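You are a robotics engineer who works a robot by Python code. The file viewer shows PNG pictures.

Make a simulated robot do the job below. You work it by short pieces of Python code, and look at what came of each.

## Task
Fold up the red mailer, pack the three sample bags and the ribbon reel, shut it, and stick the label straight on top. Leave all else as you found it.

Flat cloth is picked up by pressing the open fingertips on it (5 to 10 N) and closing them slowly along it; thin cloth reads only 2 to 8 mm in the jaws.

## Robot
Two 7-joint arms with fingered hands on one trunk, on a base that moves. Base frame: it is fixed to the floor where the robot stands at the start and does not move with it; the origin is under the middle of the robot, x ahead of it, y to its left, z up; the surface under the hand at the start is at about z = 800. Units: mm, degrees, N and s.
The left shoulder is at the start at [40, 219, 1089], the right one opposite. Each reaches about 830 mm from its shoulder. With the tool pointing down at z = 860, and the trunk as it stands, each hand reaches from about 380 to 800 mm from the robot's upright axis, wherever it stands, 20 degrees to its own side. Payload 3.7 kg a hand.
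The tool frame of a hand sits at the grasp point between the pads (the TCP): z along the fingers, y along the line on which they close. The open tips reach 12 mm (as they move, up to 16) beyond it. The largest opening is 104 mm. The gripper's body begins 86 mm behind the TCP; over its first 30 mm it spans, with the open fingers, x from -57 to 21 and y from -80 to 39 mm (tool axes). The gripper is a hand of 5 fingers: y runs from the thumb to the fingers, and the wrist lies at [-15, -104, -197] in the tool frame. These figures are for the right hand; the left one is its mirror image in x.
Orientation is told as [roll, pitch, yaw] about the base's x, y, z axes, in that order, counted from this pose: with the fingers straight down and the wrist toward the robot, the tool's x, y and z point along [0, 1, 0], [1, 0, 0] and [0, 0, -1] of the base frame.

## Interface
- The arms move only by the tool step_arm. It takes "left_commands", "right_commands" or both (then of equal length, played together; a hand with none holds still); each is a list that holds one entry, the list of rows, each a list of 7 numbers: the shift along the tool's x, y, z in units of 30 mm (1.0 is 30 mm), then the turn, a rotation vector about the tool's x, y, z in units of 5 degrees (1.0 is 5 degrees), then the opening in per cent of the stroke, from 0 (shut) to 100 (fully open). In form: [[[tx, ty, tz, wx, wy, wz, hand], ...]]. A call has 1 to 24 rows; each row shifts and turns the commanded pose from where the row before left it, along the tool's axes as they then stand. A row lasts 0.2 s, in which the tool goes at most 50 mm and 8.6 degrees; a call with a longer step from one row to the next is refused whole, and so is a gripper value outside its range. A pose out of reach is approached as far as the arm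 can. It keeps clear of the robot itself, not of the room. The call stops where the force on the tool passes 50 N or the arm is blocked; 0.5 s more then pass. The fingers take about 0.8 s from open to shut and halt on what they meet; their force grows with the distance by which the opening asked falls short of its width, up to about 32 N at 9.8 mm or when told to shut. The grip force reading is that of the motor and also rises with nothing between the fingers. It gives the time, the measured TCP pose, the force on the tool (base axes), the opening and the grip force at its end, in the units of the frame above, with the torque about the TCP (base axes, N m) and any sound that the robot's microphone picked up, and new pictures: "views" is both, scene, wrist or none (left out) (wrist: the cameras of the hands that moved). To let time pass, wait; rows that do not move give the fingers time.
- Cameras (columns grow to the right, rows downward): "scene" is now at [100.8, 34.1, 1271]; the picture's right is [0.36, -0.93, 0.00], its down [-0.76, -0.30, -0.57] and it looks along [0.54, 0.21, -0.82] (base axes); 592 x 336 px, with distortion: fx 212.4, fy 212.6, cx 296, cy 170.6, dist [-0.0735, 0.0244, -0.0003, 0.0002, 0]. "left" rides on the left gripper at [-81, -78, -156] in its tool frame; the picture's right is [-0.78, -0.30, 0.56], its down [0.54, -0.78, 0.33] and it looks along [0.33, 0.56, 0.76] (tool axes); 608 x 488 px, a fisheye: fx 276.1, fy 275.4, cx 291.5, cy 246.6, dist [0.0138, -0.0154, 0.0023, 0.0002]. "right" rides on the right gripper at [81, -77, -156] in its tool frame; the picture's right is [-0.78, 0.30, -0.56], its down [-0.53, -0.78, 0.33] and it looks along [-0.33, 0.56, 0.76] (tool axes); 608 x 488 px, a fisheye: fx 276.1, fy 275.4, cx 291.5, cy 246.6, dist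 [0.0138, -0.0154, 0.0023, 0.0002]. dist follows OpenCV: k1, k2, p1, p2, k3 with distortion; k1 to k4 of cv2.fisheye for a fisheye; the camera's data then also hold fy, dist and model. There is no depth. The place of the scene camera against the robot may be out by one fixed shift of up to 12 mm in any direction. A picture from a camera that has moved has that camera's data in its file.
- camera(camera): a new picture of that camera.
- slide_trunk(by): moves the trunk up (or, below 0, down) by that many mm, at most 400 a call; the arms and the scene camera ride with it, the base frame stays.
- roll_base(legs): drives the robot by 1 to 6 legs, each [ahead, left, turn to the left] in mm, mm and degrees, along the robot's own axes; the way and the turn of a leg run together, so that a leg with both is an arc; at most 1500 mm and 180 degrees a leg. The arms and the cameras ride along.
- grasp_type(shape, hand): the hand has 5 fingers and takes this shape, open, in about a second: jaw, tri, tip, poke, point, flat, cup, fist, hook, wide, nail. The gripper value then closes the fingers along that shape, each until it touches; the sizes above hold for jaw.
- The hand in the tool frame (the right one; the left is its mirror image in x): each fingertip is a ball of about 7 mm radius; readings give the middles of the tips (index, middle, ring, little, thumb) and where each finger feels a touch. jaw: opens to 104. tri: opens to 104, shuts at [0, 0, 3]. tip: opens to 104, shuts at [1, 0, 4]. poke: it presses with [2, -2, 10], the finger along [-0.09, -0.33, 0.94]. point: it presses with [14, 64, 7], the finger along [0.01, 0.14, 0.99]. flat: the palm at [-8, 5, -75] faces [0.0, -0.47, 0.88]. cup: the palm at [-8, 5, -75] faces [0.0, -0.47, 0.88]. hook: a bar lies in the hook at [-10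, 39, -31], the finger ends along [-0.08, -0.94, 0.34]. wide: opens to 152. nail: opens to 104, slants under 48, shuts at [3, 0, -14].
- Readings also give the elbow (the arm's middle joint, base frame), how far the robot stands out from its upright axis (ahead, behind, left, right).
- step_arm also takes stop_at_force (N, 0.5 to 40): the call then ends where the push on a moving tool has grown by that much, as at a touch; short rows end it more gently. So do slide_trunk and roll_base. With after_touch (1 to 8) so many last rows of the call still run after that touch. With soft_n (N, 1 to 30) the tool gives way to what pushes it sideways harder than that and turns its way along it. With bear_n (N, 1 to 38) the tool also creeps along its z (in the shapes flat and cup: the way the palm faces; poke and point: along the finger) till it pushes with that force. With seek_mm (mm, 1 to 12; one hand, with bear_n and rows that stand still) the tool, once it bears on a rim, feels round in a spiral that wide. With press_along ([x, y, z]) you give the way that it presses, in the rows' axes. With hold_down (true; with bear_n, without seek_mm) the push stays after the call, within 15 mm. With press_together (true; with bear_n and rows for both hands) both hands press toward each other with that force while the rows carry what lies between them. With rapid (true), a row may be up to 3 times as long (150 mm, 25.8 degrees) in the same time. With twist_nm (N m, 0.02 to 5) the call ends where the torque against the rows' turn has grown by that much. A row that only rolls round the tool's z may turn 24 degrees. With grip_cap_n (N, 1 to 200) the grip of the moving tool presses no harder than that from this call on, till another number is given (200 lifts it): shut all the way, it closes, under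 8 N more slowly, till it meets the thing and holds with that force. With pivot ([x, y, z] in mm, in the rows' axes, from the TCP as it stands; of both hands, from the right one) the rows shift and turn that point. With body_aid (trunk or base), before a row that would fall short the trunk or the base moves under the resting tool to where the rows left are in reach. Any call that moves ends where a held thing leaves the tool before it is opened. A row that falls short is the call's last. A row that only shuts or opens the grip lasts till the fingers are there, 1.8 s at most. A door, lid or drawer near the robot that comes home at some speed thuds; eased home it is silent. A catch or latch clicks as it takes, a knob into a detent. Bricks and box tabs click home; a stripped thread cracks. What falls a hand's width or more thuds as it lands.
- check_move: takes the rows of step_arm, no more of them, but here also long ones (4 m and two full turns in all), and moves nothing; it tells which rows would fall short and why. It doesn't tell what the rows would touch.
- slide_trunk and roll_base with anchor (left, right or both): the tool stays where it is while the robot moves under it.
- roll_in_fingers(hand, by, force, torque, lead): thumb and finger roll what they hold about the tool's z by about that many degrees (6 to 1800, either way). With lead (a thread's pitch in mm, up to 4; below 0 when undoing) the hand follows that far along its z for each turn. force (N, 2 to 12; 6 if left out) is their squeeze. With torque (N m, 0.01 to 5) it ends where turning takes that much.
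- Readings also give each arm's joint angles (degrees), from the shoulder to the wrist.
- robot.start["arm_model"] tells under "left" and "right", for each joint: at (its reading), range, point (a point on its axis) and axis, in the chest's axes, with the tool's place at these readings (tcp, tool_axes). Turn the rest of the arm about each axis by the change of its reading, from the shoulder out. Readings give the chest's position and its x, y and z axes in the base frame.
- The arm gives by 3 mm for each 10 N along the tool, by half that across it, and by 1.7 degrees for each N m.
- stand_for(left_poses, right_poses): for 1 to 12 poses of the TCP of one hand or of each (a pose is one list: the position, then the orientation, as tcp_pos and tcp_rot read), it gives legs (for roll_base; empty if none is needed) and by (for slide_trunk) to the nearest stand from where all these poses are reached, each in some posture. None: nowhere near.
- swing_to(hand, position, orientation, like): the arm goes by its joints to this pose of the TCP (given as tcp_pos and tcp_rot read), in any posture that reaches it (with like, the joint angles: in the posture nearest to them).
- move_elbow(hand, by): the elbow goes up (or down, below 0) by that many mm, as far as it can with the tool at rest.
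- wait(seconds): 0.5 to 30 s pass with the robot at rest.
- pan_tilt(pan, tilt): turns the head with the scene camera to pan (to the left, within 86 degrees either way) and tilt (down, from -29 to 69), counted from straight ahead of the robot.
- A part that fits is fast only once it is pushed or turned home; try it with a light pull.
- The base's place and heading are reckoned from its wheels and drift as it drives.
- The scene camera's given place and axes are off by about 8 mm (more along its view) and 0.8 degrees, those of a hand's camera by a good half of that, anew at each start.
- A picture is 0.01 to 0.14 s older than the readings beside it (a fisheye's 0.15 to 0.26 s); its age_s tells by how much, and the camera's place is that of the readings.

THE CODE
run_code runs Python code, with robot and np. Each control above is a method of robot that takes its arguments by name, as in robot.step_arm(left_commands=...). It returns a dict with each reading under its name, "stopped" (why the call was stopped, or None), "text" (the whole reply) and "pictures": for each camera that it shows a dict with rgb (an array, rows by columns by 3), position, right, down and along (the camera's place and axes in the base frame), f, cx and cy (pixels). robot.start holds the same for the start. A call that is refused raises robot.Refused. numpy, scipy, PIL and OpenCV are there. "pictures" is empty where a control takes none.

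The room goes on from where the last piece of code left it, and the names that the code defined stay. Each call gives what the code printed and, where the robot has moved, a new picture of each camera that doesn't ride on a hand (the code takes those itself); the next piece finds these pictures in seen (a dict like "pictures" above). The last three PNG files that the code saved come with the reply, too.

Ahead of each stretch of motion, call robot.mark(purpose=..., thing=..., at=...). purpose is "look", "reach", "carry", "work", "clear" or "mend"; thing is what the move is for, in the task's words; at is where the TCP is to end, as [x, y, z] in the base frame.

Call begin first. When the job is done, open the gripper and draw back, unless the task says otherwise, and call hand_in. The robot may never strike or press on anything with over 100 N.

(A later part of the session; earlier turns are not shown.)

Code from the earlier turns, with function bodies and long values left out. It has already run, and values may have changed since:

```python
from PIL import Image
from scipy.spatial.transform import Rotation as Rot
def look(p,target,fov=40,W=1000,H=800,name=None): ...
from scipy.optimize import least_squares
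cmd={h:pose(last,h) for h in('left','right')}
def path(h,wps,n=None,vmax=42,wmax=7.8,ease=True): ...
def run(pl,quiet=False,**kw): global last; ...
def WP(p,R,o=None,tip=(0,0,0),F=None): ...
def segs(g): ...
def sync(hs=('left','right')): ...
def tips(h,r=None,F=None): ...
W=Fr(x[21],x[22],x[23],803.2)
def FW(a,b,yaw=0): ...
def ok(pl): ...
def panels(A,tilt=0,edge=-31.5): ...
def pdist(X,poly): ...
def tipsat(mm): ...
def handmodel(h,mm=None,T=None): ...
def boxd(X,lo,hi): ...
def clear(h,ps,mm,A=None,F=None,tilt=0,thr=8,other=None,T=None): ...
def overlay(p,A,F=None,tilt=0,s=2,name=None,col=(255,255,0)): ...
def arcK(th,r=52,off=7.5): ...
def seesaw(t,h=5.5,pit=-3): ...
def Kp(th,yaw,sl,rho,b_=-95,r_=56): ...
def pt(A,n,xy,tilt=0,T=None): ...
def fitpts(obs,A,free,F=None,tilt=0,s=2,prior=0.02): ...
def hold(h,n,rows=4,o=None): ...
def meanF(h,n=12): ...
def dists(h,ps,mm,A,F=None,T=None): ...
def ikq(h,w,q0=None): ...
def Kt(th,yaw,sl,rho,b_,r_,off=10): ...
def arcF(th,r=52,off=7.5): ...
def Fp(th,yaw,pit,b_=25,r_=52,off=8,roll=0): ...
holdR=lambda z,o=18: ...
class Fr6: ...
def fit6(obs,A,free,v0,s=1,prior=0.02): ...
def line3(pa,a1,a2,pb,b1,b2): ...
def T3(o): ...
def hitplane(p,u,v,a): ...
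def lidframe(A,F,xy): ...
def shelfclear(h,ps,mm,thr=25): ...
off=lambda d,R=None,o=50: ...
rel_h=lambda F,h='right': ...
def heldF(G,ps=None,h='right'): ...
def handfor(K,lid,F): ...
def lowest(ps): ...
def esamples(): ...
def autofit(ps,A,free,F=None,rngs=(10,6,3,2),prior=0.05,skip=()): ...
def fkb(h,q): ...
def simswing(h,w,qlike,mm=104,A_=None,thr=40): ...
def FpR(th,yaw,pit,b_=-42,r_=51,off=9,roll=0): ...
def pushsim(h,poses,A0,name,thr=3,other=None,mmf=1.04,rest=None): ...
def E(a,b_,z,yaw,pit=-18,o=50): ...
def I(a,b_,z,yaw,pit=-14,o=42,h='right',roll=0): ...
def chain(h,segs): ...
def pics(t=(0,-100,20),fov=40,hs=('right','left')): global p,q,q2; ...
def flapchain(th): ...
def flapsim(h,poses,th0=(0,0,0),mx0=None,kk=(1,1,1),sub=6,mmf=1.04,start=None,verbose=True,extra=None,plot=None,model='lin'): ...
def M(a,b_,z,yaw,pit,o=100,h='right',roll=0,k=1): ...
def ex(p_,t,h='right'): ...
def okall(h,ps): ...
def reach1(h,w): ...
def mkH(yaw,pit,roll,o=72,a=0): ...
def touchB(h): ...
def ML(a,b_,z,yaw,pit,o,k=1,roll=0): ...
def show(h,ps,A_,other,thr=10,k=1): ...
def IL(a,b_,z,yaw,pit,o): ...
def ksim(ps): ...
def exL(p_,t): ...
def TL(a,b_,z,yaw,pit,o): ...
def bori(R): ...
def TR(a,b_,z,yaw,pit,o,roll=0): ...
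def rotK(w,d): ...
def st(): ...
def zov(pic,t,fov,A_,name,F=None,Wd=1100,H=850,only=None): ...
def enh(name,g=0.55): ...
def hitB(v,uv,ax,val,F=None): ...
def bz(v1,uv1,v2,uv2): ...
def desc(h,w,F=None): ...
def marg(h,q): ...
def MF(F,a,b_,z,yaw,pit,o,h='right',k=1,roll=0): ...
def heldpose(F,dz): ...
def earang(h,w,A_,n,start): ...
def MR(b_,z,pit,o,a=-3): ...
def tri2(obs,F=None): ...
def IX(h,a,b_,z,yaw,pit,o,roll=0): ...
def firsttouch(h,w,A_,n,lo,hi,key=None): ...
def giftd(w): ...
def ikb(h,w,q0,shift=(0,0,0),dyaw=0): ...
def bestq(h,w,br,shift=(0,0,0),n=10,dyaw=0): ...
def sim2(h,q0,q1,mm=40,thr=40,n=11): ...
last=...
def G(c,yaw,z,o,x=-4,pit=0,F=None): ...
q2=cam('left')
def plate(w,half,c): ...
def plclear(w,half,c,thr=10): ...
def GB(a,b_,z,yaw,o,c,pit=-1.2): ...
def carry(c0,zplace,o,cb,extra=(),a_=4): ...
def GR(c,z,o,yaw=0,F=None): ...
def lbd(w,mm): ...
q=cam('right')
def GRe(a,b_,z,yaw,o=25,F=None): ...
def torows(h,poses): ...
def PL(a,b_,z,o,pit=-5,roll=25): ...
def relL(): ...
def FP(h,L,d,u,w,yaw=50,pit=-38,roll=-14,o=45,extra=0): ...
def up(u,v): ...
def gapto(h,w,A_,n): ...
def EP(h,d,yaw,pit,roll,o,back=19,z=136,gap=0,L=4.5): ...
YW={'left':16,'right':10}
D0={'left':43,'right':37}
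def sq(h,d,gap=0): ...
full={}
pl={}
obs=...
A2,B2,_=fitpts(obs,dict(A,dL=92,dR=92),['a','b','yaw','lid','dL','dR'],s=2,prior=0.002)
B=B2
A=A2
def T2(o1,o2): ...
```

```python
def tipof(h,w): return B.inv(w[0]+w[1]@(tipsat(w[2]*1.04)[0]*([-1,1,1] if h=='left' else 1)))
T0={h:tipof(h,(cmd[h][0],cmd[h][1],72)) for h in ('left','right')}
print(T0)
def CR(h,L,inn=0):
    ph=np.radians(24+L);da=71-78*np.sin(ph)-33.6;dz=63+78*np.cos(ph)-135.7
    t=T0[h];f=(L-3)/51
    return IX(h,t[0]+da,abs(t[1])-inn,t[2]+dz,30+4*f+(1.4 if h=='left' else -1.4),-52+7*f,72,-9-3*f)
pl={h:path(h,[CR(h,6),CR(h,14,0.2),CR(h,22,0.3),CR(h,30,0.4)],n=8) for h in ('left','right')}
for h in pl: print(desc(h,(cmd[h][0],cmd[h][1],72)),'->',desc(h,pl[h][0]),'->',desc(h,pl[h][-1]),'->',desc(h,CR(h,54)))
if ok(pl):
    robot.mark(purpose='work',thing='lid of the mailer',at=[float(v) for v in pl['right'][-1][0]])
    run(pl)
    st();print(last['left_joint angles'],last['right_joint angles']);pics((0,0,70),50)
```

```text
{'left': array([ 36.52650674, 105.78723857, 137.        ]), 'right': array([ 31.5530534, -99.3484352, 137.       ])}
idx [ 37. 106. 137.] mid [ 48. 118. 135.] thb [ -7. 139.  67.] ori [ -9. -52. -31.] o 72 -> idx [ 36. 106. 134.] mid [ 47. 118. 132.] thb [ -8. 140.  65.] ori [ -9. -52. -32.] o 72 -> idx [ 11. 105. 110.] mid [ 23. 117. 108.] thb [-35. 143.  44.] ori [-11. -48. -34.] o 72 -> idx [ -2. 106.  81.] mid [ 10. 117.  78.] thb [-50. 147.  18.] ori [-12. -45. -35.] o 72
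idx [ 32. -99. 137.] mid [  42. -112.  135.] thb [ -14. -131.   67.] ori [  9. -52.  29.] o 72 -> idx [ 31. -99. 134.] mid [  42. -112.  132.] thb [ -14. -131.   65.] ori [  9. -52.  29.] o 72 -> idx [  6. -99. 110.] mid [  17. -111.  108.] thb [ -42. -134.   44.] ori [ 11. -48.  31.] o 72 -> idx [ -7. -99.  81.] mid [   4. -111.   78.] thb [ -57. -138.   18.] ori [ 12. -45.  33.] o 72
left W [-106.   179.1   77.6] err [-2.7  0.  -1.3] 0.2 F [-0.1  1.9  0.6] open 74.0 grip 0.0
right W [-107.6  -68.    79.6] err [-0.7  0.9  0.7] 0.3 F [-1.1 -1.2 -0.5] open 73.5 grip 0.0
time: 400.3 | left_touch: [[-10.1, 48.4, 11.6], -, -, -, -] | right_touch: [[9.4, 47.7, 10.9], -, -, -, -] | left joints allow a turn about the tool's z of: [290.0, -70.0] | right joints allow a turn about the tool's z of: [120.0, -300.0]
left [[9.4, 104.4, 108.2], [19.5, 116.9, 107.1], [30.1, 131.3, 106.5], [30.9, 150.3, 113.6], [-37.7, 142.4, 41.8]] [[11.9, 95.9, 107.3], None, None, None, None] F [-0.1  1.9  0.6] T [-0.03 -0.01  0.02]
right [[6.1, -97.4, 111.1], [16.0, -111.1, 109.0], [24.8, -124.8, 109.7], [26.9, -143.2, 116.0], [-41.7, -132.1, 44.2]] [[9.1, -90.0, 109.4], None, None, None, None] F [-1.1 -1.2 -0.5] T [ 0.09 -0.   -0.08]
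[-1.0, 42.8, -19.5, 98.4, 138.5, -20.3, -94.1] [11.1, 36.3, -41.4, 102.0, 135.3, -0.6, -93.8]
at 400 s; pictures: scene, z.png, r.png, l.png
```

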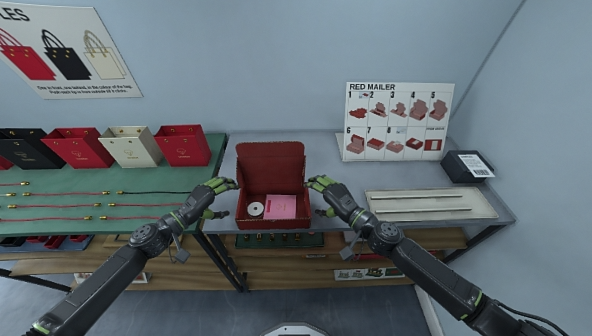

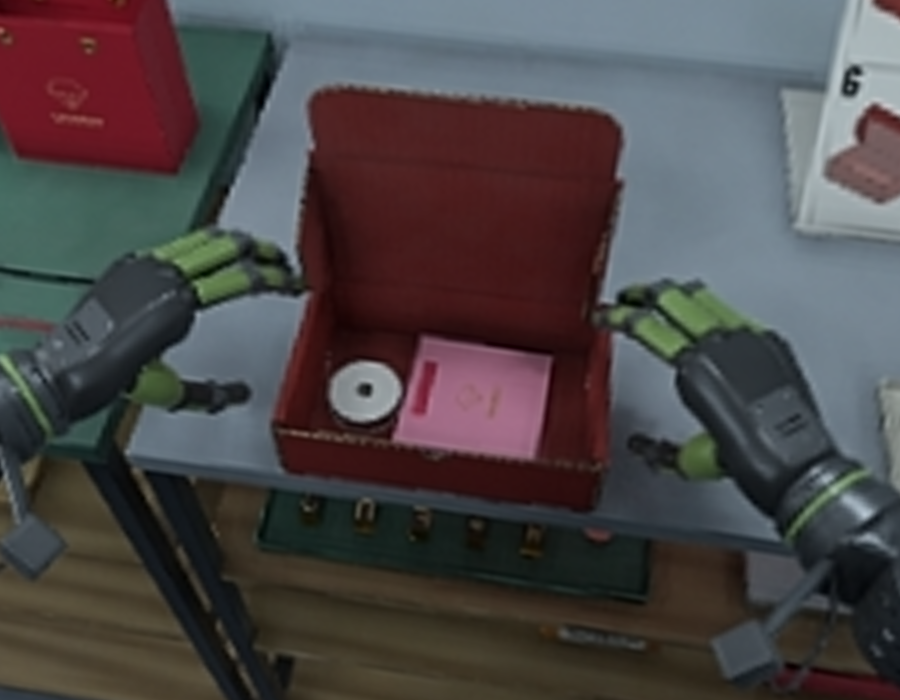

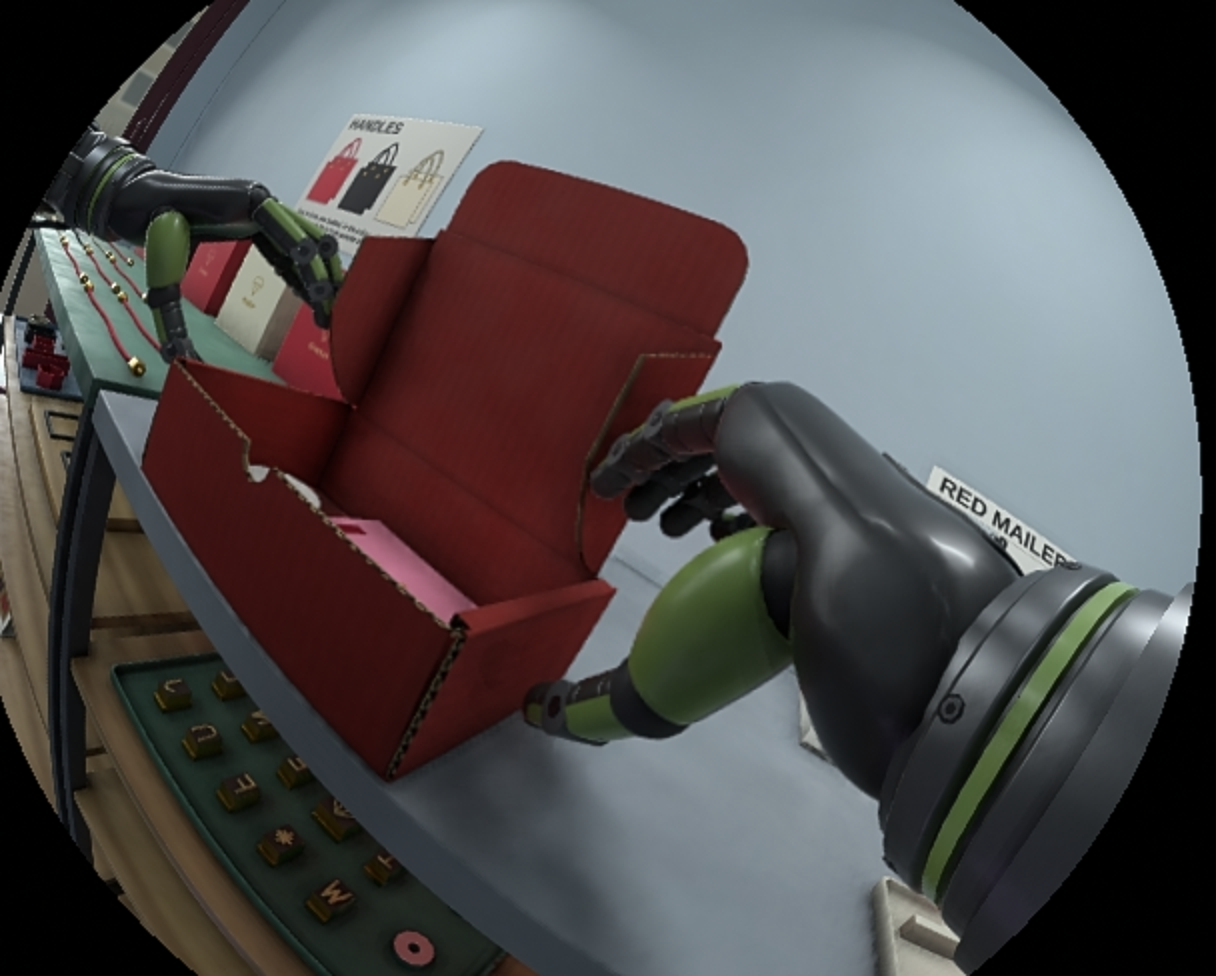

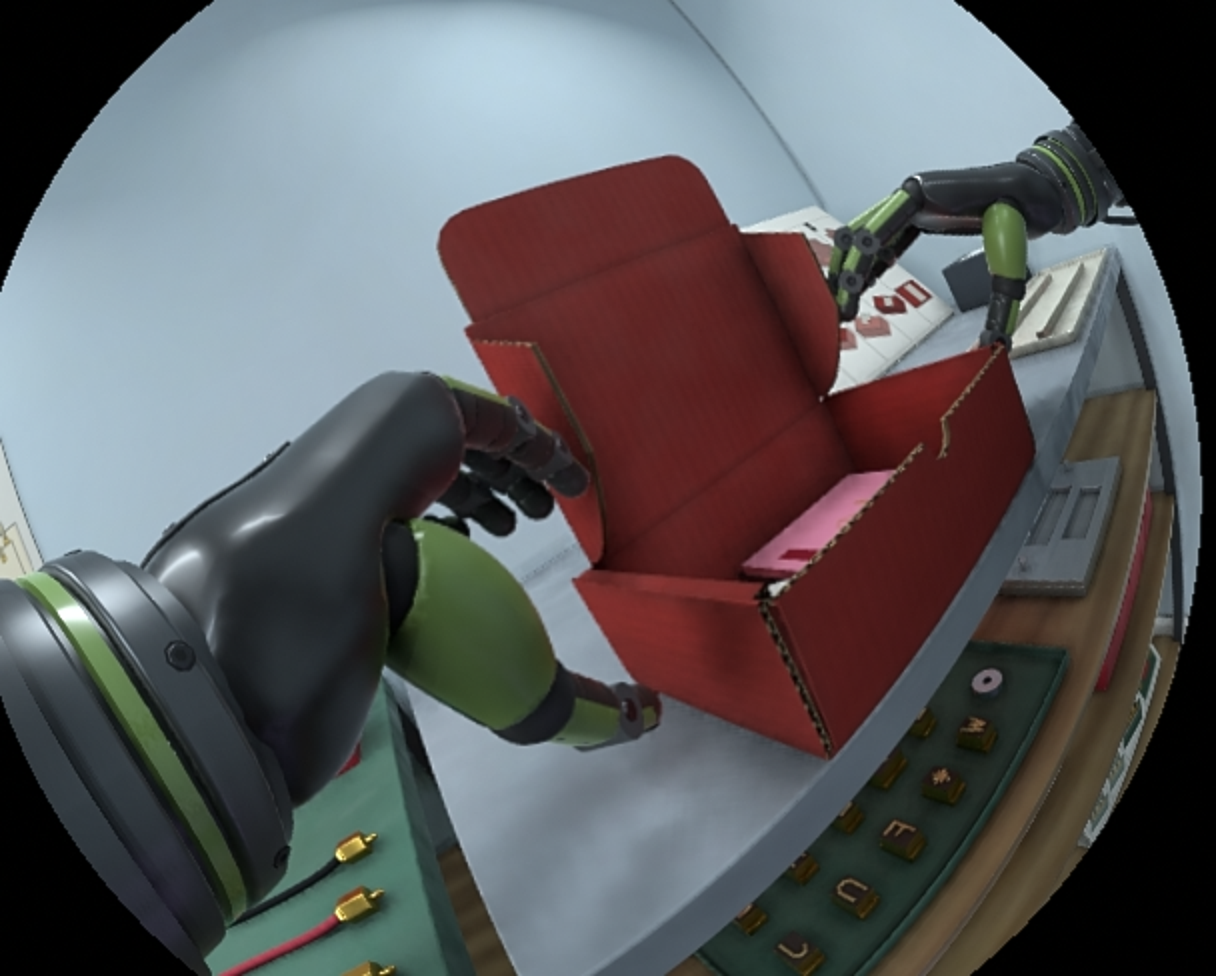

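```python
obs=[(q,'dR',(233,-152),641,356),(q,'lid',(259,-97.5),722,343),(q,'lid',(259,97.5),442,230),(q,'dL',(233,152),365,237),(q,'oR',(67.5,-171.5),616,590),(q,'oR',(-67.5,-171.5),469,629),(q,'oR',(-67.5,-108.5),390,780),(q,'oL',(-67.5,171.5),176,359),(q,'oL',(-67.5,108.5),142,467),
(q2,'dL',(233,152),537,344),(q2,'lid',(259,97.5),465,330),(q2,'lid',(259,-97.5),736,225),(q2,'dR',(233,-152),804,233),(q2,'oL',(67.5,171.5),572,580),(q2,'oL',(-67.5,171.5),757,603),(q2,'oL',(-67.5,108.5),829,759),(q2,'oR',(-67.5,-171.5),1005,344),(q2,'oR',(-67.5,-108.5),1036,451)]
A2,B2,_=fitpts(obs,A,['a','b','yaw','lid','dL','dR'],s=2,prior=0.002)
B=B2;A=A2
for nm,o1,o2 in (('dR top',(641,356),(804,233)),('dL top',(365,237),(537,344)),('lid R',(722,343),(736,225)),('lid L',(442,230),(465,330))):
    print(nm,T2(o1,o2))
st()
ims=[look(q,B.p([60,-98,68]),14,600,500)['rgb'],look(q2,B.p([60,98,68]),14,600,500)['rgb'],look(q,B.p([60,98,68]),14,600,500)['rgb'],look(q2,B.p([60,-98,68]),14,600,500)['rgb']]
im=np.vstack([np.hstack(ims[:2]),np.hstack(ims[2:])]);Image.fromarray((255*(im/255.)**0.6).astype(np.uint8)).save('z.png')
ims=[look(q,B.p(tips('right',F=B)[0]),22,600,500)['rgb'],look(q2,B.p(tips('left',F=B)[0]),22,600,500)['rgb']]
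im=np.hstack(ims);Image.fromarray((255*(im/255.)**0.55).astype(np.uint8)).save('r.png')
```

```text
{'a': -95.4, 'b': 49.1, 'yaw': 0.4, 'lid': 10.4, 'dL': 90.1, 'dR': 103.0} res [1.8 0.9 0.7 1.3 1.7 2.6 1.9 2.3 1.5 6.2 2.7 1.9 4.6 2.8 3.8 2.4 3.1 1.1]
dR top (array([  3.5, -85.3, 161.6]), array([1.8, 1.8]))
dL top (array([  2.8,  96. , 161.2]), array([1.6, 1.6]))
lid R (array([ 55.2, -96.9, 191.9]), array([1., 1.]))
lid L (array([ 56.2,  98.6, 191.6]), array([1.5, 1.5]))
left [[13.8, 106.8, 108.2], [23.8, 119.3, 107.1], [34.4, 133.8, 106.5], [35.2, 152.7, 113.6], [-33.4, 144.7, 41.8]] [[16.4, 98.3, 107.3], None, None, None, None] F [-0.1  1.9  0.6] T [-0.03 -0.01  0.02]
right [[11.1, -95.0, 111.1], [21.0, -108.7, 109.0], [29.9, -122.4, 109.7], [32.1, -140.8, 116.0], [-36.6, -129.9, 44.2]] [[14.1, -87.7, 109.4], None, None, None, None] F [-1.1 -1.2 -0.5] T [ 0.09 -0.   -0.08]
at 400 s; pictures: z.png, r.png
```

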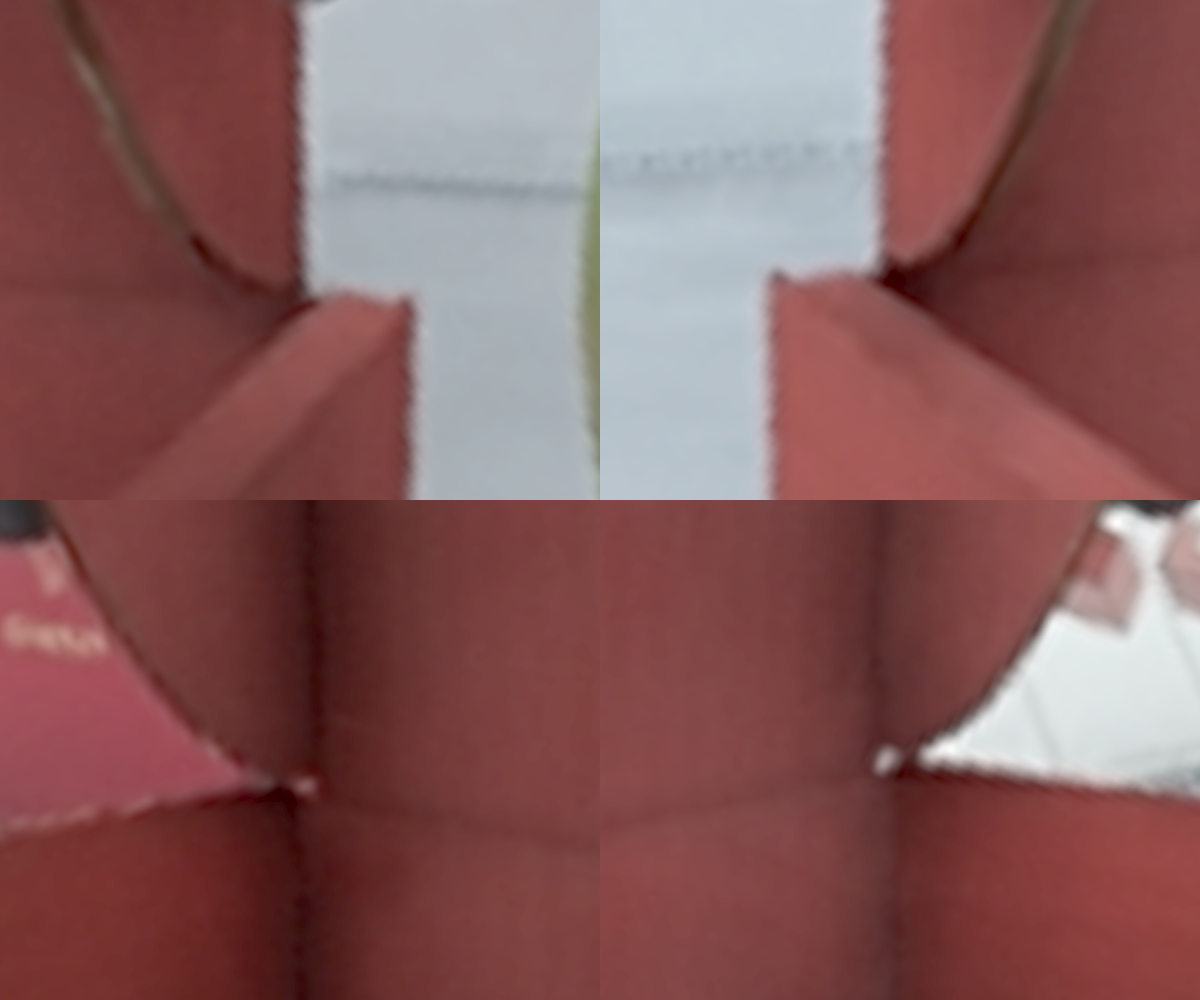

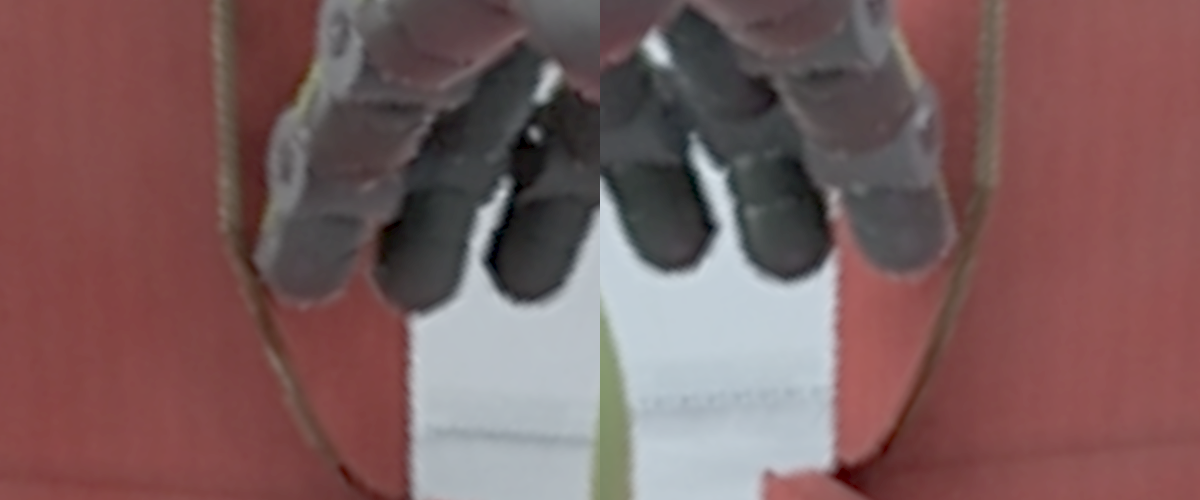

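```python
def TH(h,a,b_,z,yaw,pit,o,roll=0):
    s=1 if h=='left' else -1
    return M(a,s*b_,z,-s*yaw,pit,o,h,s*roll,4)
def lidpt(L,u,w):
    l=np.radians(L);return 71-u*np.sin(l)-w*np.cos(l),63+u*np.cos(l)-w*np.sin(l)
def inlid(L,X):
    l=np.radians(L);da=X[...,0]-71;dz=X[...,2]-63
    return np.stack([-da*np.sin(l)+dz*np.cos(l),-da*np.cos(l)-dz*np.sin(l),X[...,1]],-1)
def gaps(h,w,A_,ns):
    N_,X,r=handmodel(h,w[2]*1.04);Xb=B.inv(w[0]+X@w[1].T);P=panels(A_)[0];out={}
    for n in ns:
        d=pdist(Xb,P[n])-0.8-r
        for part in set(N_):
            ii=[i for i,k in enumerate(N_) if k==part];j=ii[int(np.argmin(d[ii]))];out[n,part]=(d[j],Xb[j],ii.index(j))
    return out
def STR(h,L,u,w,yaw,pit,roll,bb=104,gap=0,verbose=True):
    a_,z_=lidpt(L,u,w);A_=dict(A,lid=L+4,dL=92,dR=92);fl='dL' if h=='left' else 'dR'
    o=80
    while o>5:
        wv=TH(h,a_,bb,z_,yaw,pit,o,roll);g=gaps(h,wv,A_,['lid'])
        if g['lid','idx'][0]<=gap: break
        o-=1
    if verbose:
        g=gaps(h,wv,A_,['lid','tuck',fl,'sL' if h=='left' else 'sR'])
        near={k:(round(v[0]),v[2]) for k,v in g.items() if v[0]<9}
        print(yaw,pit,roll,'o',o,'idx tip',np.round(inlid(L,tipof(h,wv))),near)
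    return wv
for yaw in (15,25,32):
    for pit in (-20,-30):
        for roll in (-22,-32):
            STR('left',6,78,34,yaw,pit,roll)
```

```text
15 -20 -22 o 29 idx tip [91. -6. 88.] {('lid', 'idx'): (-1, 8), ('lid', 'mid'): (5, 8), ('dL', 'idx'): (4, 8), ('dL', 'thb'): (0, 6), ('dL', 'mid'): (5, 8)}
15 -20 -32 o 30 idx tip [92. -7. 88.] {('lid', 'idx'): (0, 8), ('lid', 'mid'): (6, 8), ('dL', 'idx'): (4, 8), ('dL', 'thb'): (0, 6), ('dL', 'mid'): (6, 8)}
15 -30 -22 o 33 idx tip [100.  -7.  88.] {('lid', 'idx'): (0, 8), ('lid', 'mid'): (7, 8), ('lid', 'idxP'): (9, 5), ('tuck', 'idx'): (6, 2), ('tuck', 'idxP'): (5, 4), ('dL', 'idx'): (4, 8), ('dL', 'thb'): (0, 6), ('dL', 'mid'): (7, 8)}
15 -30 -32 o 33 idx tip [101.  -7.  89.] {('lid', 'idx'): (0, 8), ('lid', 'mid'): (7, 8), ('tuck', 'idx'): (8, 3), ('dL', 'idx'): (4, 8), ('dL', 'thb'): (0, 6), ('dL', 'mid'): (7, 8)}
25 -20 -22 o 33 idx tip [92. -7. 80.] {('lid', 'idx'): (-1, 8), ('lid', 'mid'): (7, 8), ('tuck', 'idxP'): (7, 2), ('tuck', 'palm'): (8, 7), ('dL', 'thb'): (0, 6), ('dL', 'mid'): (8, 8)}
25 -20 -32 o 33 idx tip [93. -7. 80.] {('lid', 'idx'): (-1, 8), ('lid', 'mid'): (7, 8), ('dL', 'thb'): (0, 6), ('dL', 'mid'): (8, 8)}
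25 -30 -22 o 36 idx tip [102.  -7.  80.] {('lid', 'idx'): (-1, 8), ('lid', 'mid'): (8, 8), ('tuck', 'idx'): (6, 2), ('tuck', 'idxP'): (2, 3), ('dL', 'thb'): (0, 6), ('dL', 'mid'): (8, 8)}
25 -30 -32 o 37 idx tip [103.  -7.  81.] {('lid', 'idx'): (0, 8), ('lid', 'mid'): (9, 8), ('tuck', 'idx'): (8, 3), ('dL', 'thb'): (0, 6)}
32 -20 -22 o 37 idx tip [94. -7. 73.] {('lid', 'idx'): (0, 8), ('lid', 'mid'): (8, 8), ('tuck', 'idxP'): (6, 1), ('tuck', 'palm'): (5, 7), ('dL', 'thb'): (0, 6)}
32 -20 -32 o 37 idx tip [95. -7. 74.] {('lid', 'idx'): (0, 8), ('lid', 'mid'): (8, 8), ('dL', 'thb'): (0, 6)}
32 -30 -22 o 40 idx tip [104.  -7.  74.] {('lid', 'idx'): (-1, 8), ('tuck', 'idx'): (6, 3), ('tuck', 'idxP'): (1, 3), ('tuck', 'palm'): (9, 7), ('dL', 'thb'): (0, 6)}
32 -30 -32 o 41 idx tip [105.  -7.  74.] {('lid', 'idx'): (0, 8), ('tuck', 'idx'): (9, 3), ('tuck', 'idxP'): (9, 3), ('dL', 'thb'): (0, 6)}
at 400 s; pictures: none, as the robot has not moved
```

```python
def ET(h,d,yaw,pit,roll,o,back=19,z=136,gap=0,L=5):
    n='dL' if h=='left' else 'dR';A_=dict(A,lid=L+4,dL=d,dR=d);poly=panels(A_)[0][n]
    ea=71-85*np.sin(np.radians(L))-54.5*np.sin(np.radians(d));eb=97.5+54.5*np.cos(np.radians(d))
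    N_,X,r=handmodel(h,o*1.04);ii=[i for i,k in enumerate(N_) if k in('thb','thbP')]
    Xf=np.array([X[ii[0]]+(X[ii[6]]-X[ii[0]])*t for t in np.linspace(0,1,25)]) if N_[ii[0]]=='thb' else None
    it=[i for i,k in enumerate(N_) if k=='thb'];Xf=X[it[0]]+(X[it[-1]]-X[it[0]])*np.linspace(0,1,25)[:,None];rf=np.linspace(r[it[0]],r[it[-1]],25)
    b_=eb+40
    while b_>80:
        w=TH(h,ea+back,b_,z,yaw,pit,o,roll);dd=pdist(B.inv(w[0]+Xf@w[1].T),poly)-0.8-rf
        if dd.min()<=gap: break
        b_-=0.25
    return w,A_,np.round(B.inv(w[0]+w[1]@Xf[dd.argmin()]))
def sqt(h,d,gap=0):
    ds=[50,64,76,92]
    return ET(h,d,np.interp(d,ds,[9,10,16,25]),np.interp(d,ds,[-40,-38,-32,-25]),np.interp(d,ds,[-2,-5,-18,-32]),np.interp(d,ds,[55,55,52,44]),back=np.interp(d,ds,[19,19,19.5,20]),z=np.interp(d,ds,[136,136,137,138]),gap=gap)
def CT(h,L,u=78,w=34,bb=103.5,o=None,f=0.8):
    a_,z_=lidpt(L,u,w);w0=TH(h,0,0,0,25,-25,35,-32);R0=B.R.T@w0[1]
    Rr=Rot.from_rotvec([0,-np.radians((L-5)*f),0]).as_matrix()@R0
    s=1 if h=='left' else -1
    def mk(o): return WP([a_,s*bb,z_],Rr,o,tipsat(o*1.04)[4]*([-1,1,1] if h=='left' else 1),B)
    if o is None:
        o=60
        while inlid(L,tipof(h,mk(o)))[1]<-7.6 and o>5: o-=0.5
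    return mk(o)
Bsv=B;B=FW(-95.4+35,49.1,0.4)
for h in ('left','right'):
    qq=np.array(last[h+'_joint angles'])
    for d in (48,56,64,70,76,84,92):
        w,A_,c=sqt(h,d);qq=ikq(h,w,qq)[0];print(h,d,desc(h,w),c,'|',clear(h,w,w[2]*1.04,A_,thr=9),'|',np.round(qq))
    for L in (5,20,35,48,56):
        w=CT(h,L);A_=dict(A,lid=L+4,dL=92,dR=92);qq=ikq(h,w,qq)[0];print(h,'L',L,desc(h,w),np.round(inlid(L,tipof(h,w))),'|',clear(h,w,w[2]*1.04,A_,thr=7),'|',np.round(qq))
B=Bsv
```

```text
left 48 idx [ 96. 127. 182.] mid [ 99. 143. 180.] thb [ 42. 141. 136.] ori [ -2. -40.  -9.] o 55 [ 23. 144. 153.] | dL:thb 0 | [ 54.  54. -78. 107. 163.  43. -87.]
left 56 idx [ 91. 119. 181.] mid [ 95. 136. 179.] thb [ 37. 134. 136.] ori [ -3. -39.  -9.] o 55 [ 18. 138. 153.] | dL:thb 0 | [ 61.  55. -87. 108. 163.  43. -81.]
left 64 idx [ 88. 111. 180.] mid [ 92. 127. 178.] thb [ 34. 127. 136.] ori [ -5. -38. -10.] o 55 [ 15. 131. 154.] | dL:thb -0 | [ 69.  55. -97. 108. 163.  42. -75.]
left 70 idx [ 86.  99. 177.] mid [ 92. 114. 174.] thb [ 32. 118. 137.] ori [-12. -35. -13.] o 54 [ 32. 118. 137.] | dL:thb -0 | [  75.   56. -101.  105.  163.   30.  -68.]
left 76 idx [ 84.  93. 174.] mid [ 91. 107. 169.] thb [ 30. 114. 137.] ori [-18. -32. -16.] o 52 [ 30. 114. 137.] | dL:thb -0 | [  75.   56. -100.  100.  163.   16.  -64.]
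left 84 idx [ 79.  84. 170.] mid [ 88.  97. 163.] thb [ 29. 109. 138.] ori [-25. -29. -21.] o 48 [ 29. 109. 138.] | dL:thb -0 | [ 74.  55. -97.  92. 163.  -1. -61.]
left 92 idx [ 76.  77. 166.] mid [ 85.  87. 157.] thb [ 29. 104. 138.] ori [-32. -25. -25.] o 44 [ 29. 104. 138.] | lid:idx 6, dL:thb -0 | [ 72.  53. -94.  83. 163. -17. -57.]
left L 5 idx [ 70.  80. 162.] mid [ 79.  90. 153.] thb [ 30. 104. 138.] ori [-32. -25. -25.] o 36 [99. -7. 80.] | lid:idx -0, dL:thb -1 | [ 72.  53. -94.  83. 163. -17. -58.]
left L 20 idx [ 45.  80. 156.] mid [ 56.  91. 149.] thb [ 12. 103. 125.] ori [-26. -36. -28.] o 34 [96. -7. 80.] | lid:idx 0, dL:thb -1 | [ 51.  56. -72.  90. 163. -13. -77.]
left L 35 idx [ 23.  81. 144.] mid [ 35.  91. 140.] thb [ -2. 104. 107.] ori [-18. -46. -34.] o 34 [94. -7. 81.] | lid:idx 1, dL:thb -1 | [ 29.  52. -49.  92. 163. -16. -97.]
left L 48 idx [  8.  81. 130.] mid [ 20.  92. 128.] thb [-10. 104.  90.] ori [ -8. -54. -41.] o 32 [92. -7. 81.] | lid:idx 0, dL:thb -1 | [  16.   45.  -35.   90.  163.  -24. -113.]
left L 56 idx [ -0.  81. 120.] mid [ 13.  92. 119.] thb [-13. 104.  78.] ori [  0. -59. -48.] o 32 [91. -7. 81.] | lid:idx 0, dL:thb -1 | [  12.   40.  -30.   87.  162.  -30. -122.]
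right 48 idx [  96. -127.  182.] mid [  99. -143.  180.] thb [  42. -141.  136.] ori [  2. -40.   9.] o 55 [  23. -144.  153.] | dR:thb 0 | [ 54.  36. -77. 103. 163.  52. -94.]
right 56 idx [  91. -119.  181.] mid [  95. -136.  179.] thb [  37. -134.  136.] ori [  3. -39.   9.] o 55 [  18. -138.  153.] | dR:thb 0 | [ 60.  37. -86. 103. 163.  53. -87.]
right 64 idx [  88. -111.  180.] mid [  92. -127.  178.] thb [  34. -127.  136.] ori [  5. -38.  10.] o 55 [  15. -131.  154.] | dR:thb -0 | [ 71.  37. -99. 103. 163.  53. -75.]
right 70 idx [ 86. -99. 177.] mid [  92. -114.  174.] thb [  32. -118.  137.] ori [ 12. -35.  13.] o 54 [  32. -118.  137.] | dR:thb -0 | [ 100.   26. -138.  102.  163.   47.  -36.]
right 76 idx [ 84. -93. 174.] mid [  91. -107.  169.] thb [  30. -114.  137.] ori [ 18. -32.  16.] o 52 [  30. -114.  137.] | dR:thb -0 | [  98.   30. -134.   98.  154.   34.  -29.]
right 84 idx [ 79. -84. 170.] mid [ 88. -97. 163.] thb [  29. -109.  138.] ori [ 25. -28.  21.] o 48 [  29. -109.  138.] | dR:thb -0 | [  90.   36. -120.   92.  141.   15.  -23.]
right 92 idx [ 76. -77. 166.] mid [ 85. -87. 157.] thb [  29. -104.  138.] ori [ 32. -25.  25.] o 44 [  29. -104.  138.] | lid:idx 6, dR:thb -0 | [ 75.  38. -98.  83. 141.  -7. -33.]
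right L 5 idx [ 70. -80. 162.] mid [ 79. -90. 153.] thb [  30. -104.  138.] ori [ 32. -25.  25.] o 36 [ 99.  -7. -80.] | lid:idx -0, dR:thb -1 | [ 74.  39. -97.  83. 141.  -7. -33.]
right L 20 idx [ 45. -80. 156.] mid [ 56. -91. 149.] thb [  12. -104.  125.] ori [ 26. -36.  28.] o 34 [ 96.  -7. -80.] | lid:idx 0, dR:thb -1 | [ 59.  42. -83.  91. 132.  -1. -44.]
right L 35 idx [ 23. -81. 144.] mid [ 35. -91. 140.] thb [  -2. -104.  107.] ori [ 18. -46.  34.] o 34 [ 94.  -7. -81.] | lid:idx 1, dR:thb -1 | [ 62.  43. -97.  93.  88.  19.  -7.]
right L 48 idx [  8. -81. 130.] mid [ 20. -92. 128.] thb [ -10. -104.   90.] ori [  8. -54.  41.] o 32 [ 92.  -7. -81.] | lid:idx 0, dR:thb -1 | [ 58.  42. -98.  91.  80.  31. -10.]
right L 56 idx [ -0. -81. 120.] mid [ 13. -92. 119.] thb [ -13. -104.   78.] ori [ -0. -59.  48.] o 32 [ 91.  -7. -81.] | lid:idx 0, dR:thb -1 | [ 55.  41. -99.  88.  75.  38. -12.]
at 400 s; pictures: none, as the robot has not moved
```

```python
def swivel(h,w,q0,vals,j=2):
    out=[];qq=np.array(q0,float)
    for v in vals:
        def f(x):
            ps,_=fkb(h,np.insert(x,j,v));return np.r_[(ps[0]-w[0])/5,np.degrees(Rot.from_matrix(ps[1].T@w[1]).as_rotvec())]
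        best=None
        for s5,s6,s7 in ((140,-25,-90),(100,-30,-60),(179,-30,-120),(60,-30,0)):
            x0=np.delete(np.r_[qq[:4],s5,s6,s7],j);r_=least_squares(f,x0)
            if r_.cost<1e-3:
                best=np.insert(r_.x,j,v)
                if best[5]>0: best[4]+=180;best[5]*=-1;best[6]+=180
                best[4]=(best[4]+90)%360-90;best[6]=(best[6]+180)%360-180
                break
        if best is not None: qq=best;out.append(best);print('   ',np.round(best),'elbow',np.round(W.inv(fkb(h,best)[1][3])))
    return out
Bsv=B;B=FW(-95.4+35,49.1,0.4)
for h in ('left','right'):
    for nm,w in (('plate50',sqt(h,50)[0]),('str5',CT(h,5)),('str55',CT(h,55))):
        print(h,nm);swivel(h,w,last[h+'_joint angles'],[10,-15,-40,-65,-90])
B=Bsv
```

```text
left plate50
    [ 14.  -6.  10. 107.  21. -48. -25.] elbow [-455.  187.  118.]
    [ 15.  24. -15. 107.   8. -39.  21.] elbow [-452.  338.  142.]
    [ 27.  43. -40. 107.  -6. -39.  59.] elbow [-422.  422.  213.]
    [ 44.  52. -65. 107. -14. -41.  83.] elbow [-392.  454.  277.]
    [ 64.  55. -90. 107. -19. -45. 101.] elbow [-365.  461.  332.]
left str5
    [ 29.   9.  10.  83.  62. -75. -26.] elbow [-380.  267.  155.]
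    [ 30.  29. -15.  83.  82. -54. -19.] elbow [-391.  364.  186.]
    [ 39.  43. -40.  83. 101. -37. -20.] elbow [-383.  422.  243.]
    [ 53.  51. -65.  83. 123. -25. -29.] elbow [-368.  448.  297.]
    [ 69.  53. -90.  83. 156. -18. -52.] elbow [-351.  454.  346.]
left str55
    [  6.   9.  10.  88. 101. -56. -87.] elbow [-496.  269.  111.]
    [   7.   31.  -15.   88.  135.  -35. -102.] elbow [-493.  373.  149.]
    [  17.   45.  -40.   88.  180.  -28. -134.] elbow [-463.  433.  203.]
    [  31.   53.  -65.   88.  215.  -32. -159.] elbow [-429.  457.  249.]
    [  48.   55.  -90.   88.  236.  -40. -172.] elbow [-396.  463.  289.]
right plate50
    [ 15. -30.  10. 103.   8. -44. -38.] elbow [-463.  -69.  156.]
    [ 16.  -1. -15. 103.  -3. -42.   7.] elbow [-450. -210.  120.]
    [ 28.  21. -40. 103. -12. -46.  47.] elbow [-404. -328.  162.]
    [ 45.  33. -65. 103. -15. -51.  74.] elbow [-358. -383.  231.]
    [ 64.  37. -90. 103. -15. -55.  95.] elbow [-320. -399.  303.]
right str5
    [ 31.  -9.  10.  83.  45. -75. -28.] elbow [-379. -175.  160.]
    [ 32.  11. -15.  83.  63. -57. -14.] elbow [-378. -279.  163.]
    [ 40.  27. -40.  83.  78. -39.  -5.] elbow [-361. -357.  209.]
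    [ 54.  36. -65.  83.  92. -23.  -2.] elbow [-339. -397.  269.]
    [ 70.  39. -90.  83. 119. -10. -15.] elbow [-317. -409.  329.]
right str55
    [  8. -10.  10.  88.  82. -58. -87.] elbow [-492. -172.  112.]
    [  9.  12. -15.  88. 108. -35. -90.] elbow [-490. -285.  115.]
    [  19.   30.  -40.   88.  156.  -19. -121.] elbow [-455. -368.  156.]
    [  33.   39.  -65.   88.  218.  -21. -170.] elbow [-412. -408.  207.]
    [ 50.  42. -90.  88. 248. -32. 171.] elbow [-370. -420.  256.]
at 400 s; pictures: none, as the robot has not moved
```

```python
def simq(h,ps,q0=None,every=1,A_=None,thr=10):
    qq=np.array(last[h+'_joint angles']) if q0 is None else q0
    for i,w in enumerate(ps):
        qq=ikq(h,w,qq)[0]
        if i%every==0 or i==len(ps)-1: print(' ',desc(h,w),'|',np.round(qq),'|',clear(h,w,w[2]*1.04,A_,thr=thr) if A_ else '')
    return qq
drag={h:path(h,[(cmd[h][0]+W.R@[36,0,0.5],cmd[h][1],72)],n=7) for h in ('left','right')}
Bsv=B;B=FW(-95.4+35,49.1,0.4);Ar=dict(A,dL=47,dR=52,lid=9)
def toplate(h):
    return [IX(h,17,126,109,38,-45,70,-12),IX(h,26,152,116,42,-39,66,-14),TH(h,16,192,100,36,-30,60,-13),TH(h,36,168,130,24,-33,56,-7),sqt(h,47 if h=='left' else 52,6)[0]]
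sv=dict(cmd)
for h in ('left','right'):
    qq=simq(h,drag[h],every=7)
    cmd[h]=drag[h][-1][:2]
    ps=path(h,toplate(h),n=16,vmax=25);qq=simq(h,ps,qq,A_=Ar)
    qq=simq(h,[sqt(h,d)[0] for d in (50,56,64,68,72,76,80,84,88,92)]+[CT(h,L) for L in (5,12,20,28,35,42,48,56)],qq,every=3)
cmd.update(sv);B=Bsv
```

```text
idx [-17. 108. 110.] mid [ -5. 120. 108.] thb [-63. 145.  44.] ori [-11. -48. -33.] o 72 | [  0.  43. -20.  97. 139. -21. -94.] | 
  idx [ 16. 108. 111.] mid [ 28. 120. 108.] thb [-30. 145.  44.] ori [-11. -48. -33.] o 72 | [  7.  41. -23.  91. 138. -22. -92.] | 
  idx [ 16. 113. 110.] mid [ 28. 125. 107.] thb [-29. 152.  45.] ori [-11. -47. -35.] o 71 | [  9.  43. -24.  89. 138. -25. -91.] | dL:mid -6
  idx [ 17. 126. 109.] mid [ 30. 137. 106.] thb [-28. 168.  47.] ori [-12. -45. -38.] o 70 | [ 13.  45. -26.  86. 139. -31. -88.] | dL:mid -3
  idx [ 20. 141. 110.] mid [ 33. 151. 107.] thb [-24. 186.  53.] ori [-13. -42. -40.] o 68 | [ 17.  48. -29.  83. 138. -35. -84.] | dL:idx 2
  idx [ 25. 152. 115.] mid [ 38. 162. 111.] thb [-19. 198.  62.] ori [-14. -40. -42.] o 66 | [ 22.  50. -32.  80. 137. -39. -80.] | dL:idx 10
  idx [ 33. 152. 120.] mid [ 46. 162. 116.] thb [-12. 198.  71.] ori [-14. -37. -41.] o 65 | [ 25.  52. -36.  81. 134. -37. -73.] | 
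  idx [ 47. 150. 127.] mid [ 59. 161. 124.] thb [ -1. 196.  82.] ori [-14. -34. -39.] o 63 | [ 30.  53. -41.  82. 129. -33. -65.] | 
  idx [ 61. 149. 135.] mid [ 72. 160. 131.] thb [ 11. 193.  94.] ori [-13. -31. -37.] o 61 | [ 36.  54. -46.  83. 124. -30. -56.] | 
  idx [ 70. 148. 143.] mid [ 81. 160. 140.] thb [ 20. 190. 105.] ori [-12. -30. -34.] o 59 | [ 40.  56. -51.  86. 118. -25. -47.] | 
  idx [ 78. 145. 154.] mid [ 88. 158. 150.] thb [ 26. 183. 114.] ori [-10. -31. -31.] o 58 | [ 45.  58. -59.  90. 109. -17. -34.] | 
  idx [ 85. 141. 163.] mid [ 94. 155. 160.] thb [ 32. 175. 124.] ori [ -9. -32. -28.] o 57 | [ 42.  57. -54.  94.  80. -16.  -7.] | 
  idx [ 89. 138. 169.] mid [ 97. 152. 167.] thb [ 36. 169. 130.] ori [ -7. -33. -24.] o 56 | [ 33.  52. -42.  97.  56. -22.  10.] | 
  idx [ 92. 136. 173.] mid [ 99. 151. 171.] thb [ 38. 163. 132.] ori [ -6. -34. -21.] o 56 | [ 27.  47. -33. 100.  42. -27.  18.] | 
  idx [ 94. 135. 177.] mid [100. 150. 175.] thb [ 40. 158. 134.] ori [ -5. -36. -18.] o 56 | [ 23.  42. -27. 103.  30. -31.  22.] | 
  idx [ 95. 134. 179.] mid [101. 150. 178.] thb [ 41. 154. 136.] ori [ -3. -38. -14.] o 55 | [ 20.  37. -23. 105.  20. -34.  25.] | 
  idx [ 96. 133. 181.] mid [100. 150. 180.] thb [ 42. 149. 136.] ori [ -2. -39. -11.] o 55 | [ 18.  31. -20. 106.  11. -37.  27.] | dL:thb 8
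  idx [ 96. 133. 182.] mid [100. 150. 180.] thb [ 43. 148. 136.] ori [ -2. -40.  -9.] o 55 | [ 16.  29. -19. 107.   7. -38.  28.] | dL:thb 6
  idx [ 94. 125. 182.] mid [ 98. 142. 180.] thb [ 41. 140. 136.] ori [ -2. -40.  -9.] o 55 | [ 16.  28. -19. 107.   6. -38.  28.] | 
  idx [ 87. 103. 178.] mid [ 92. 118. 175.] thb [ 32. 120. 136.] ori [ -9. -36. -12.] o 54 | [ 20.  34. -23. 106.  22. -37.  26.] | 
  idx [ 82.  88. 172.] mid [ 90. 102. 166.] thb [ 30. 111. 137.] ori [-22. -30. -18.] o 50 | [ 30.  43. -34.  96.  63. -30.   8.] | 
  idx [ 76.  77. 166.] mid [ 85.  87. 157.] thb [ 29. 104. 138.] ori [-32. -25. -25.] o 44 | [ 35.  38. -31.  83.  93. -43. -18.] | 
  idx [ 45.  80. 156.] mid [ 56.  91. 149.] thb [ 12. 103. 125.] ori [-26. -36. -28.] o 34 | [ 23.  39. -24.  90.  97. -35. -34.] | 
  idx [ 14.  81. 137.] mid [ 27.  91. 134.] thb [ -6. 104.  98.] ori [-13. -51. -37.] o 33 | [  9.  28. -10.  92. 109. -37. -70.] | 
  idx [ -0.  81. 120.] mid [ 13.  92. 119.] thb [-13. 104.  78.] ori [  0. -59. -48.] o 32 | [  5.  19.  -2.  87. 116. -46. -94.] | 
  idx [-21. -96. 110.] mid [ -10. -109.  108.] thb [ -69. -132.   44.] ori [ 11. -48.  31.] o 72 | [ 12.  37. -43. 102. 136.   0. -93.] | 
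  idx [ 12. -97. 111.] mid [  23. -109.  108.] thb [ -36. -132.   44.] ori [ 11. -48.  31.] o 72 | [ 18.  35. -44.  95. 137.  -2. -92.] | 
  idx [  13. -103.  110.] mid [  24. -115.  108.] thb [ -34. -140.   45.] ori [ 11. -48.  32.] o 72 | [ 20.  36. -45.  94. 137.  -4. -91.] | dR:ring -3
  idx [  15. -116.  109.] mid [  27. -128.  107.] thb [ -31. -156.   46.] ori [ 11. -46.  36.] o 71 | [ 23.  39. -46.  92. 139. -10. -89.] | dR:mid -7
  idx [  18. -129.  109.] mid [  31. -140.  106.] thb [ -27. -172.   48.] ori [ 12. -44.  38.] o 70 | [ 27.  41. -48.  89. 140. -16. -86.] | dR:idx -2
  idx [  21. -145.  112.] mid [  34. -155.  108.] thb [ -23. -190.   56.] ori [ 13. -41.  40.] o 68 | [ 32.  44. -52.  87. 140. -20. -81.] | dR:idx 7
  idx [  27. -152.  117.] mid [  40. -162.  113.] thb [ -17. -199.   65.] ori [ 14. -39.  42.] o 66 | [ 37.  46. -57.  85. 139. -22. -75.] | 
  idx [  40. -152.  123.] mid [  53. -163.  119.] thb [  -6. -198.   76.] ori [ 14. -36.  40.] o 64 | [ 45.  48. -65.  86. 136. -17. -67.] | 
  idx [  55. -151.  131.] mid [  66. -162.  127.] thb [   6. -196.   88.] ori [ 13. -33.  38.] o 62 | [ 55.  48. -76.  87. 133. -13. -57.] | 
  idx [  66. -148.  139.] mid [  77. -160.  135.] thb [  16. -192.  100.] ori [ 13. -30.  36.] o 60 | [ 67.  48. -91.  87. 133.  -7. -48.] | 
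  idx [  75. -146.  149.] mid [  86. -159.  146.] thb [  24. -186.  110.] ori [ 11. -31.  32.] o 59 | [  77.   47. -104.   91.  139.    4.  -47.] | 
  idx [  83. -143.  159.] mid [  93. -156.  156.] thb [  31. -178.  120.] ori [  9. -32.  29.] o 58 | [  85.   45. -114.   94.  147.   14.  -50.] | 
  idx [  88. -139.  168.] mid [  97. -153.  165.] thb [  35. -171.  128.] ori [  8. -33.  25.] o 56 | [  89.   42. -119.   97.  155.   23.  -53.] | 
  idx [  90. -136.  172.] mid [  98. -151.  170.] thb [  36. -164.  132.] ori [  6. -34.  22.] o 56 | [  90.   40. -121.   99.  160.   31.  -56.] | 
  idx [  91. -134.  176.] mid [  98. -149.  174.] thb [  37. -158.  134.] ori [  5. -36.  18.] o 56 | [  90.   38. -122.  101.  163.   40.  -58.] | 
  idx [  92. -132.  179.] mid [  98. -147.  177.] thb [  38. -152.  136.] ori [  4. -37.  15.] o 55 | [ 102.   26. -142.  103.  163.   52.  -38.] | 
  idx [  93. -130.  181.] mid [  97. -146.  180.] thb [  39. -146.  136.] ori [  3. -39.  11.] o 55 | [  77.   38. -107.  103.  163.   53.  -70.] | dR:thb 9
  idx [  93. -129.  181.] mid [  97. -146.  180.] thb [  40. -144.  136.] ori [  2. -40.   9.] o 55 | [ 60.  38. -86. 103. 163.  53. -87.] | dR:thb 6
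  idx [  94. -125.  182.] mid [  98. -142.  180.] thb [  41. -140.  136.] ori [  2. -40.   9.] o 55 | [ 54.  36. -78. 103. 163.  53. -94.] | 
  idx [  87. -103.  178.] mid [  92. -118.  175.] thb [  32. -120.  136.] ori [  9. -36.  12.] o 54 | [ 103.   23. -142.  102.  163.   52.  -32.] | 
  idx [ 82. -88. 172.] mid [  90. -102.  166.] thb [  30. -111.  137.] ori [ 22. -30.  18.] o 50 | [  98.   31. -134.   95.  144.   28.  -18.] | 
  idx [ 76. -77. 166.] mid [ 85. -87. 157.] thb [  29. -104.  138.] ori [ 32. -25.  25.] o 44 | [ 72.  38. -94.  83. 128.  -8. -22.] | 
  idx [ 45. -80. 156.] mid [ 56. -91. 149.] thb [  12. -104.  125.] ori [ 26. -36.  28.] o 34 | [ 59.  42. -82.  91. 120.  -1. -32.] | 
  idx [ 14. -81. 137.] mid [ 27. -91. 134.] thb [  -6. -104.   98.] ori [ 13. -51.  37.] o 33 | [ 57.  43. -94.  92.  81.  23.  -8.] | 
  idx [ -0. -81. 120.] mid [ 13. -92. 119.] thb [ -13. -104.   78.] ori [ -0. -59.  48.] o 32 | [ 53.  41. -96.  88.  72.  36. -11.] |
at 400 s; pictures: none, as the robot has not moved
```

```python
drag={h:path(h,[(cmd[h][0]+W.R@[36,0,1.5],cmd[h][1],72)],n=7) for h in ('left','right')}
if ok(drag):
    robot.mark(purpose='mend',thing='red mailer',at=[float(v) for v in drag['right'][-1][0]])
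    run(drag)
    st();print(last['left_joint angles'],last['right_joint angles']);pics((30,0,70),50)
```

```text
left W [-69.5 179.5  80.9] err [-2.2  0.5  0.5] 0.2 F [ 0.5  1.6 -0.4] open 75.3 grip 0.0
right W [-72.6 -68.7  81.3] err [-1.7  0.2  0.9] 0.4 F [-0.1 -2.2 -0.4] open 74.0 grip 0.1
time: 402.0 | left_touch: [[-10.6, 49.3, 12.0], -, -, -, -] | right_touch: [[10.3, 48.0, 10.8], -, -, -, -] | left joints allow a turn about the tool's z of: [170.0, -60.0] | right joints allow a turn about the tool's z of: [120.0, -300.0]
left [[50.9, 106.2, 111.5], [60.4, 119.4, 110.3], [71.0, 133.9, 109.7], [71.8, 152.8, 116.8], [3.1, 144.9, 45.2]] [[53.3, 97.5, 111.1], None, None, None, None] F [ 0.5  1.6 -0.4] T [-0.02  0.01  0.07]
right [[46.1, -96.1, 112.9], [56.0, -109.7, 110.7], [64.9, -123.4, 111.5], [67.0, -141.9, 117.8], [-1.6, -130.8, 45.8]] [[48.6, -88.0, 111.6], None, None, None, None] F [-0.1 -2.2 -0.4] T [ 0.02 -0.01 -0.04]
[6.9, 41.2, -23.0, 92.0, 136.5, -21.8, -91.0] [17.4, 34.5, -43.3, 95.7, 135.2, -2.6, -91.3]
at 402 s; pictures: scene, z.png, r.png, l.png
```

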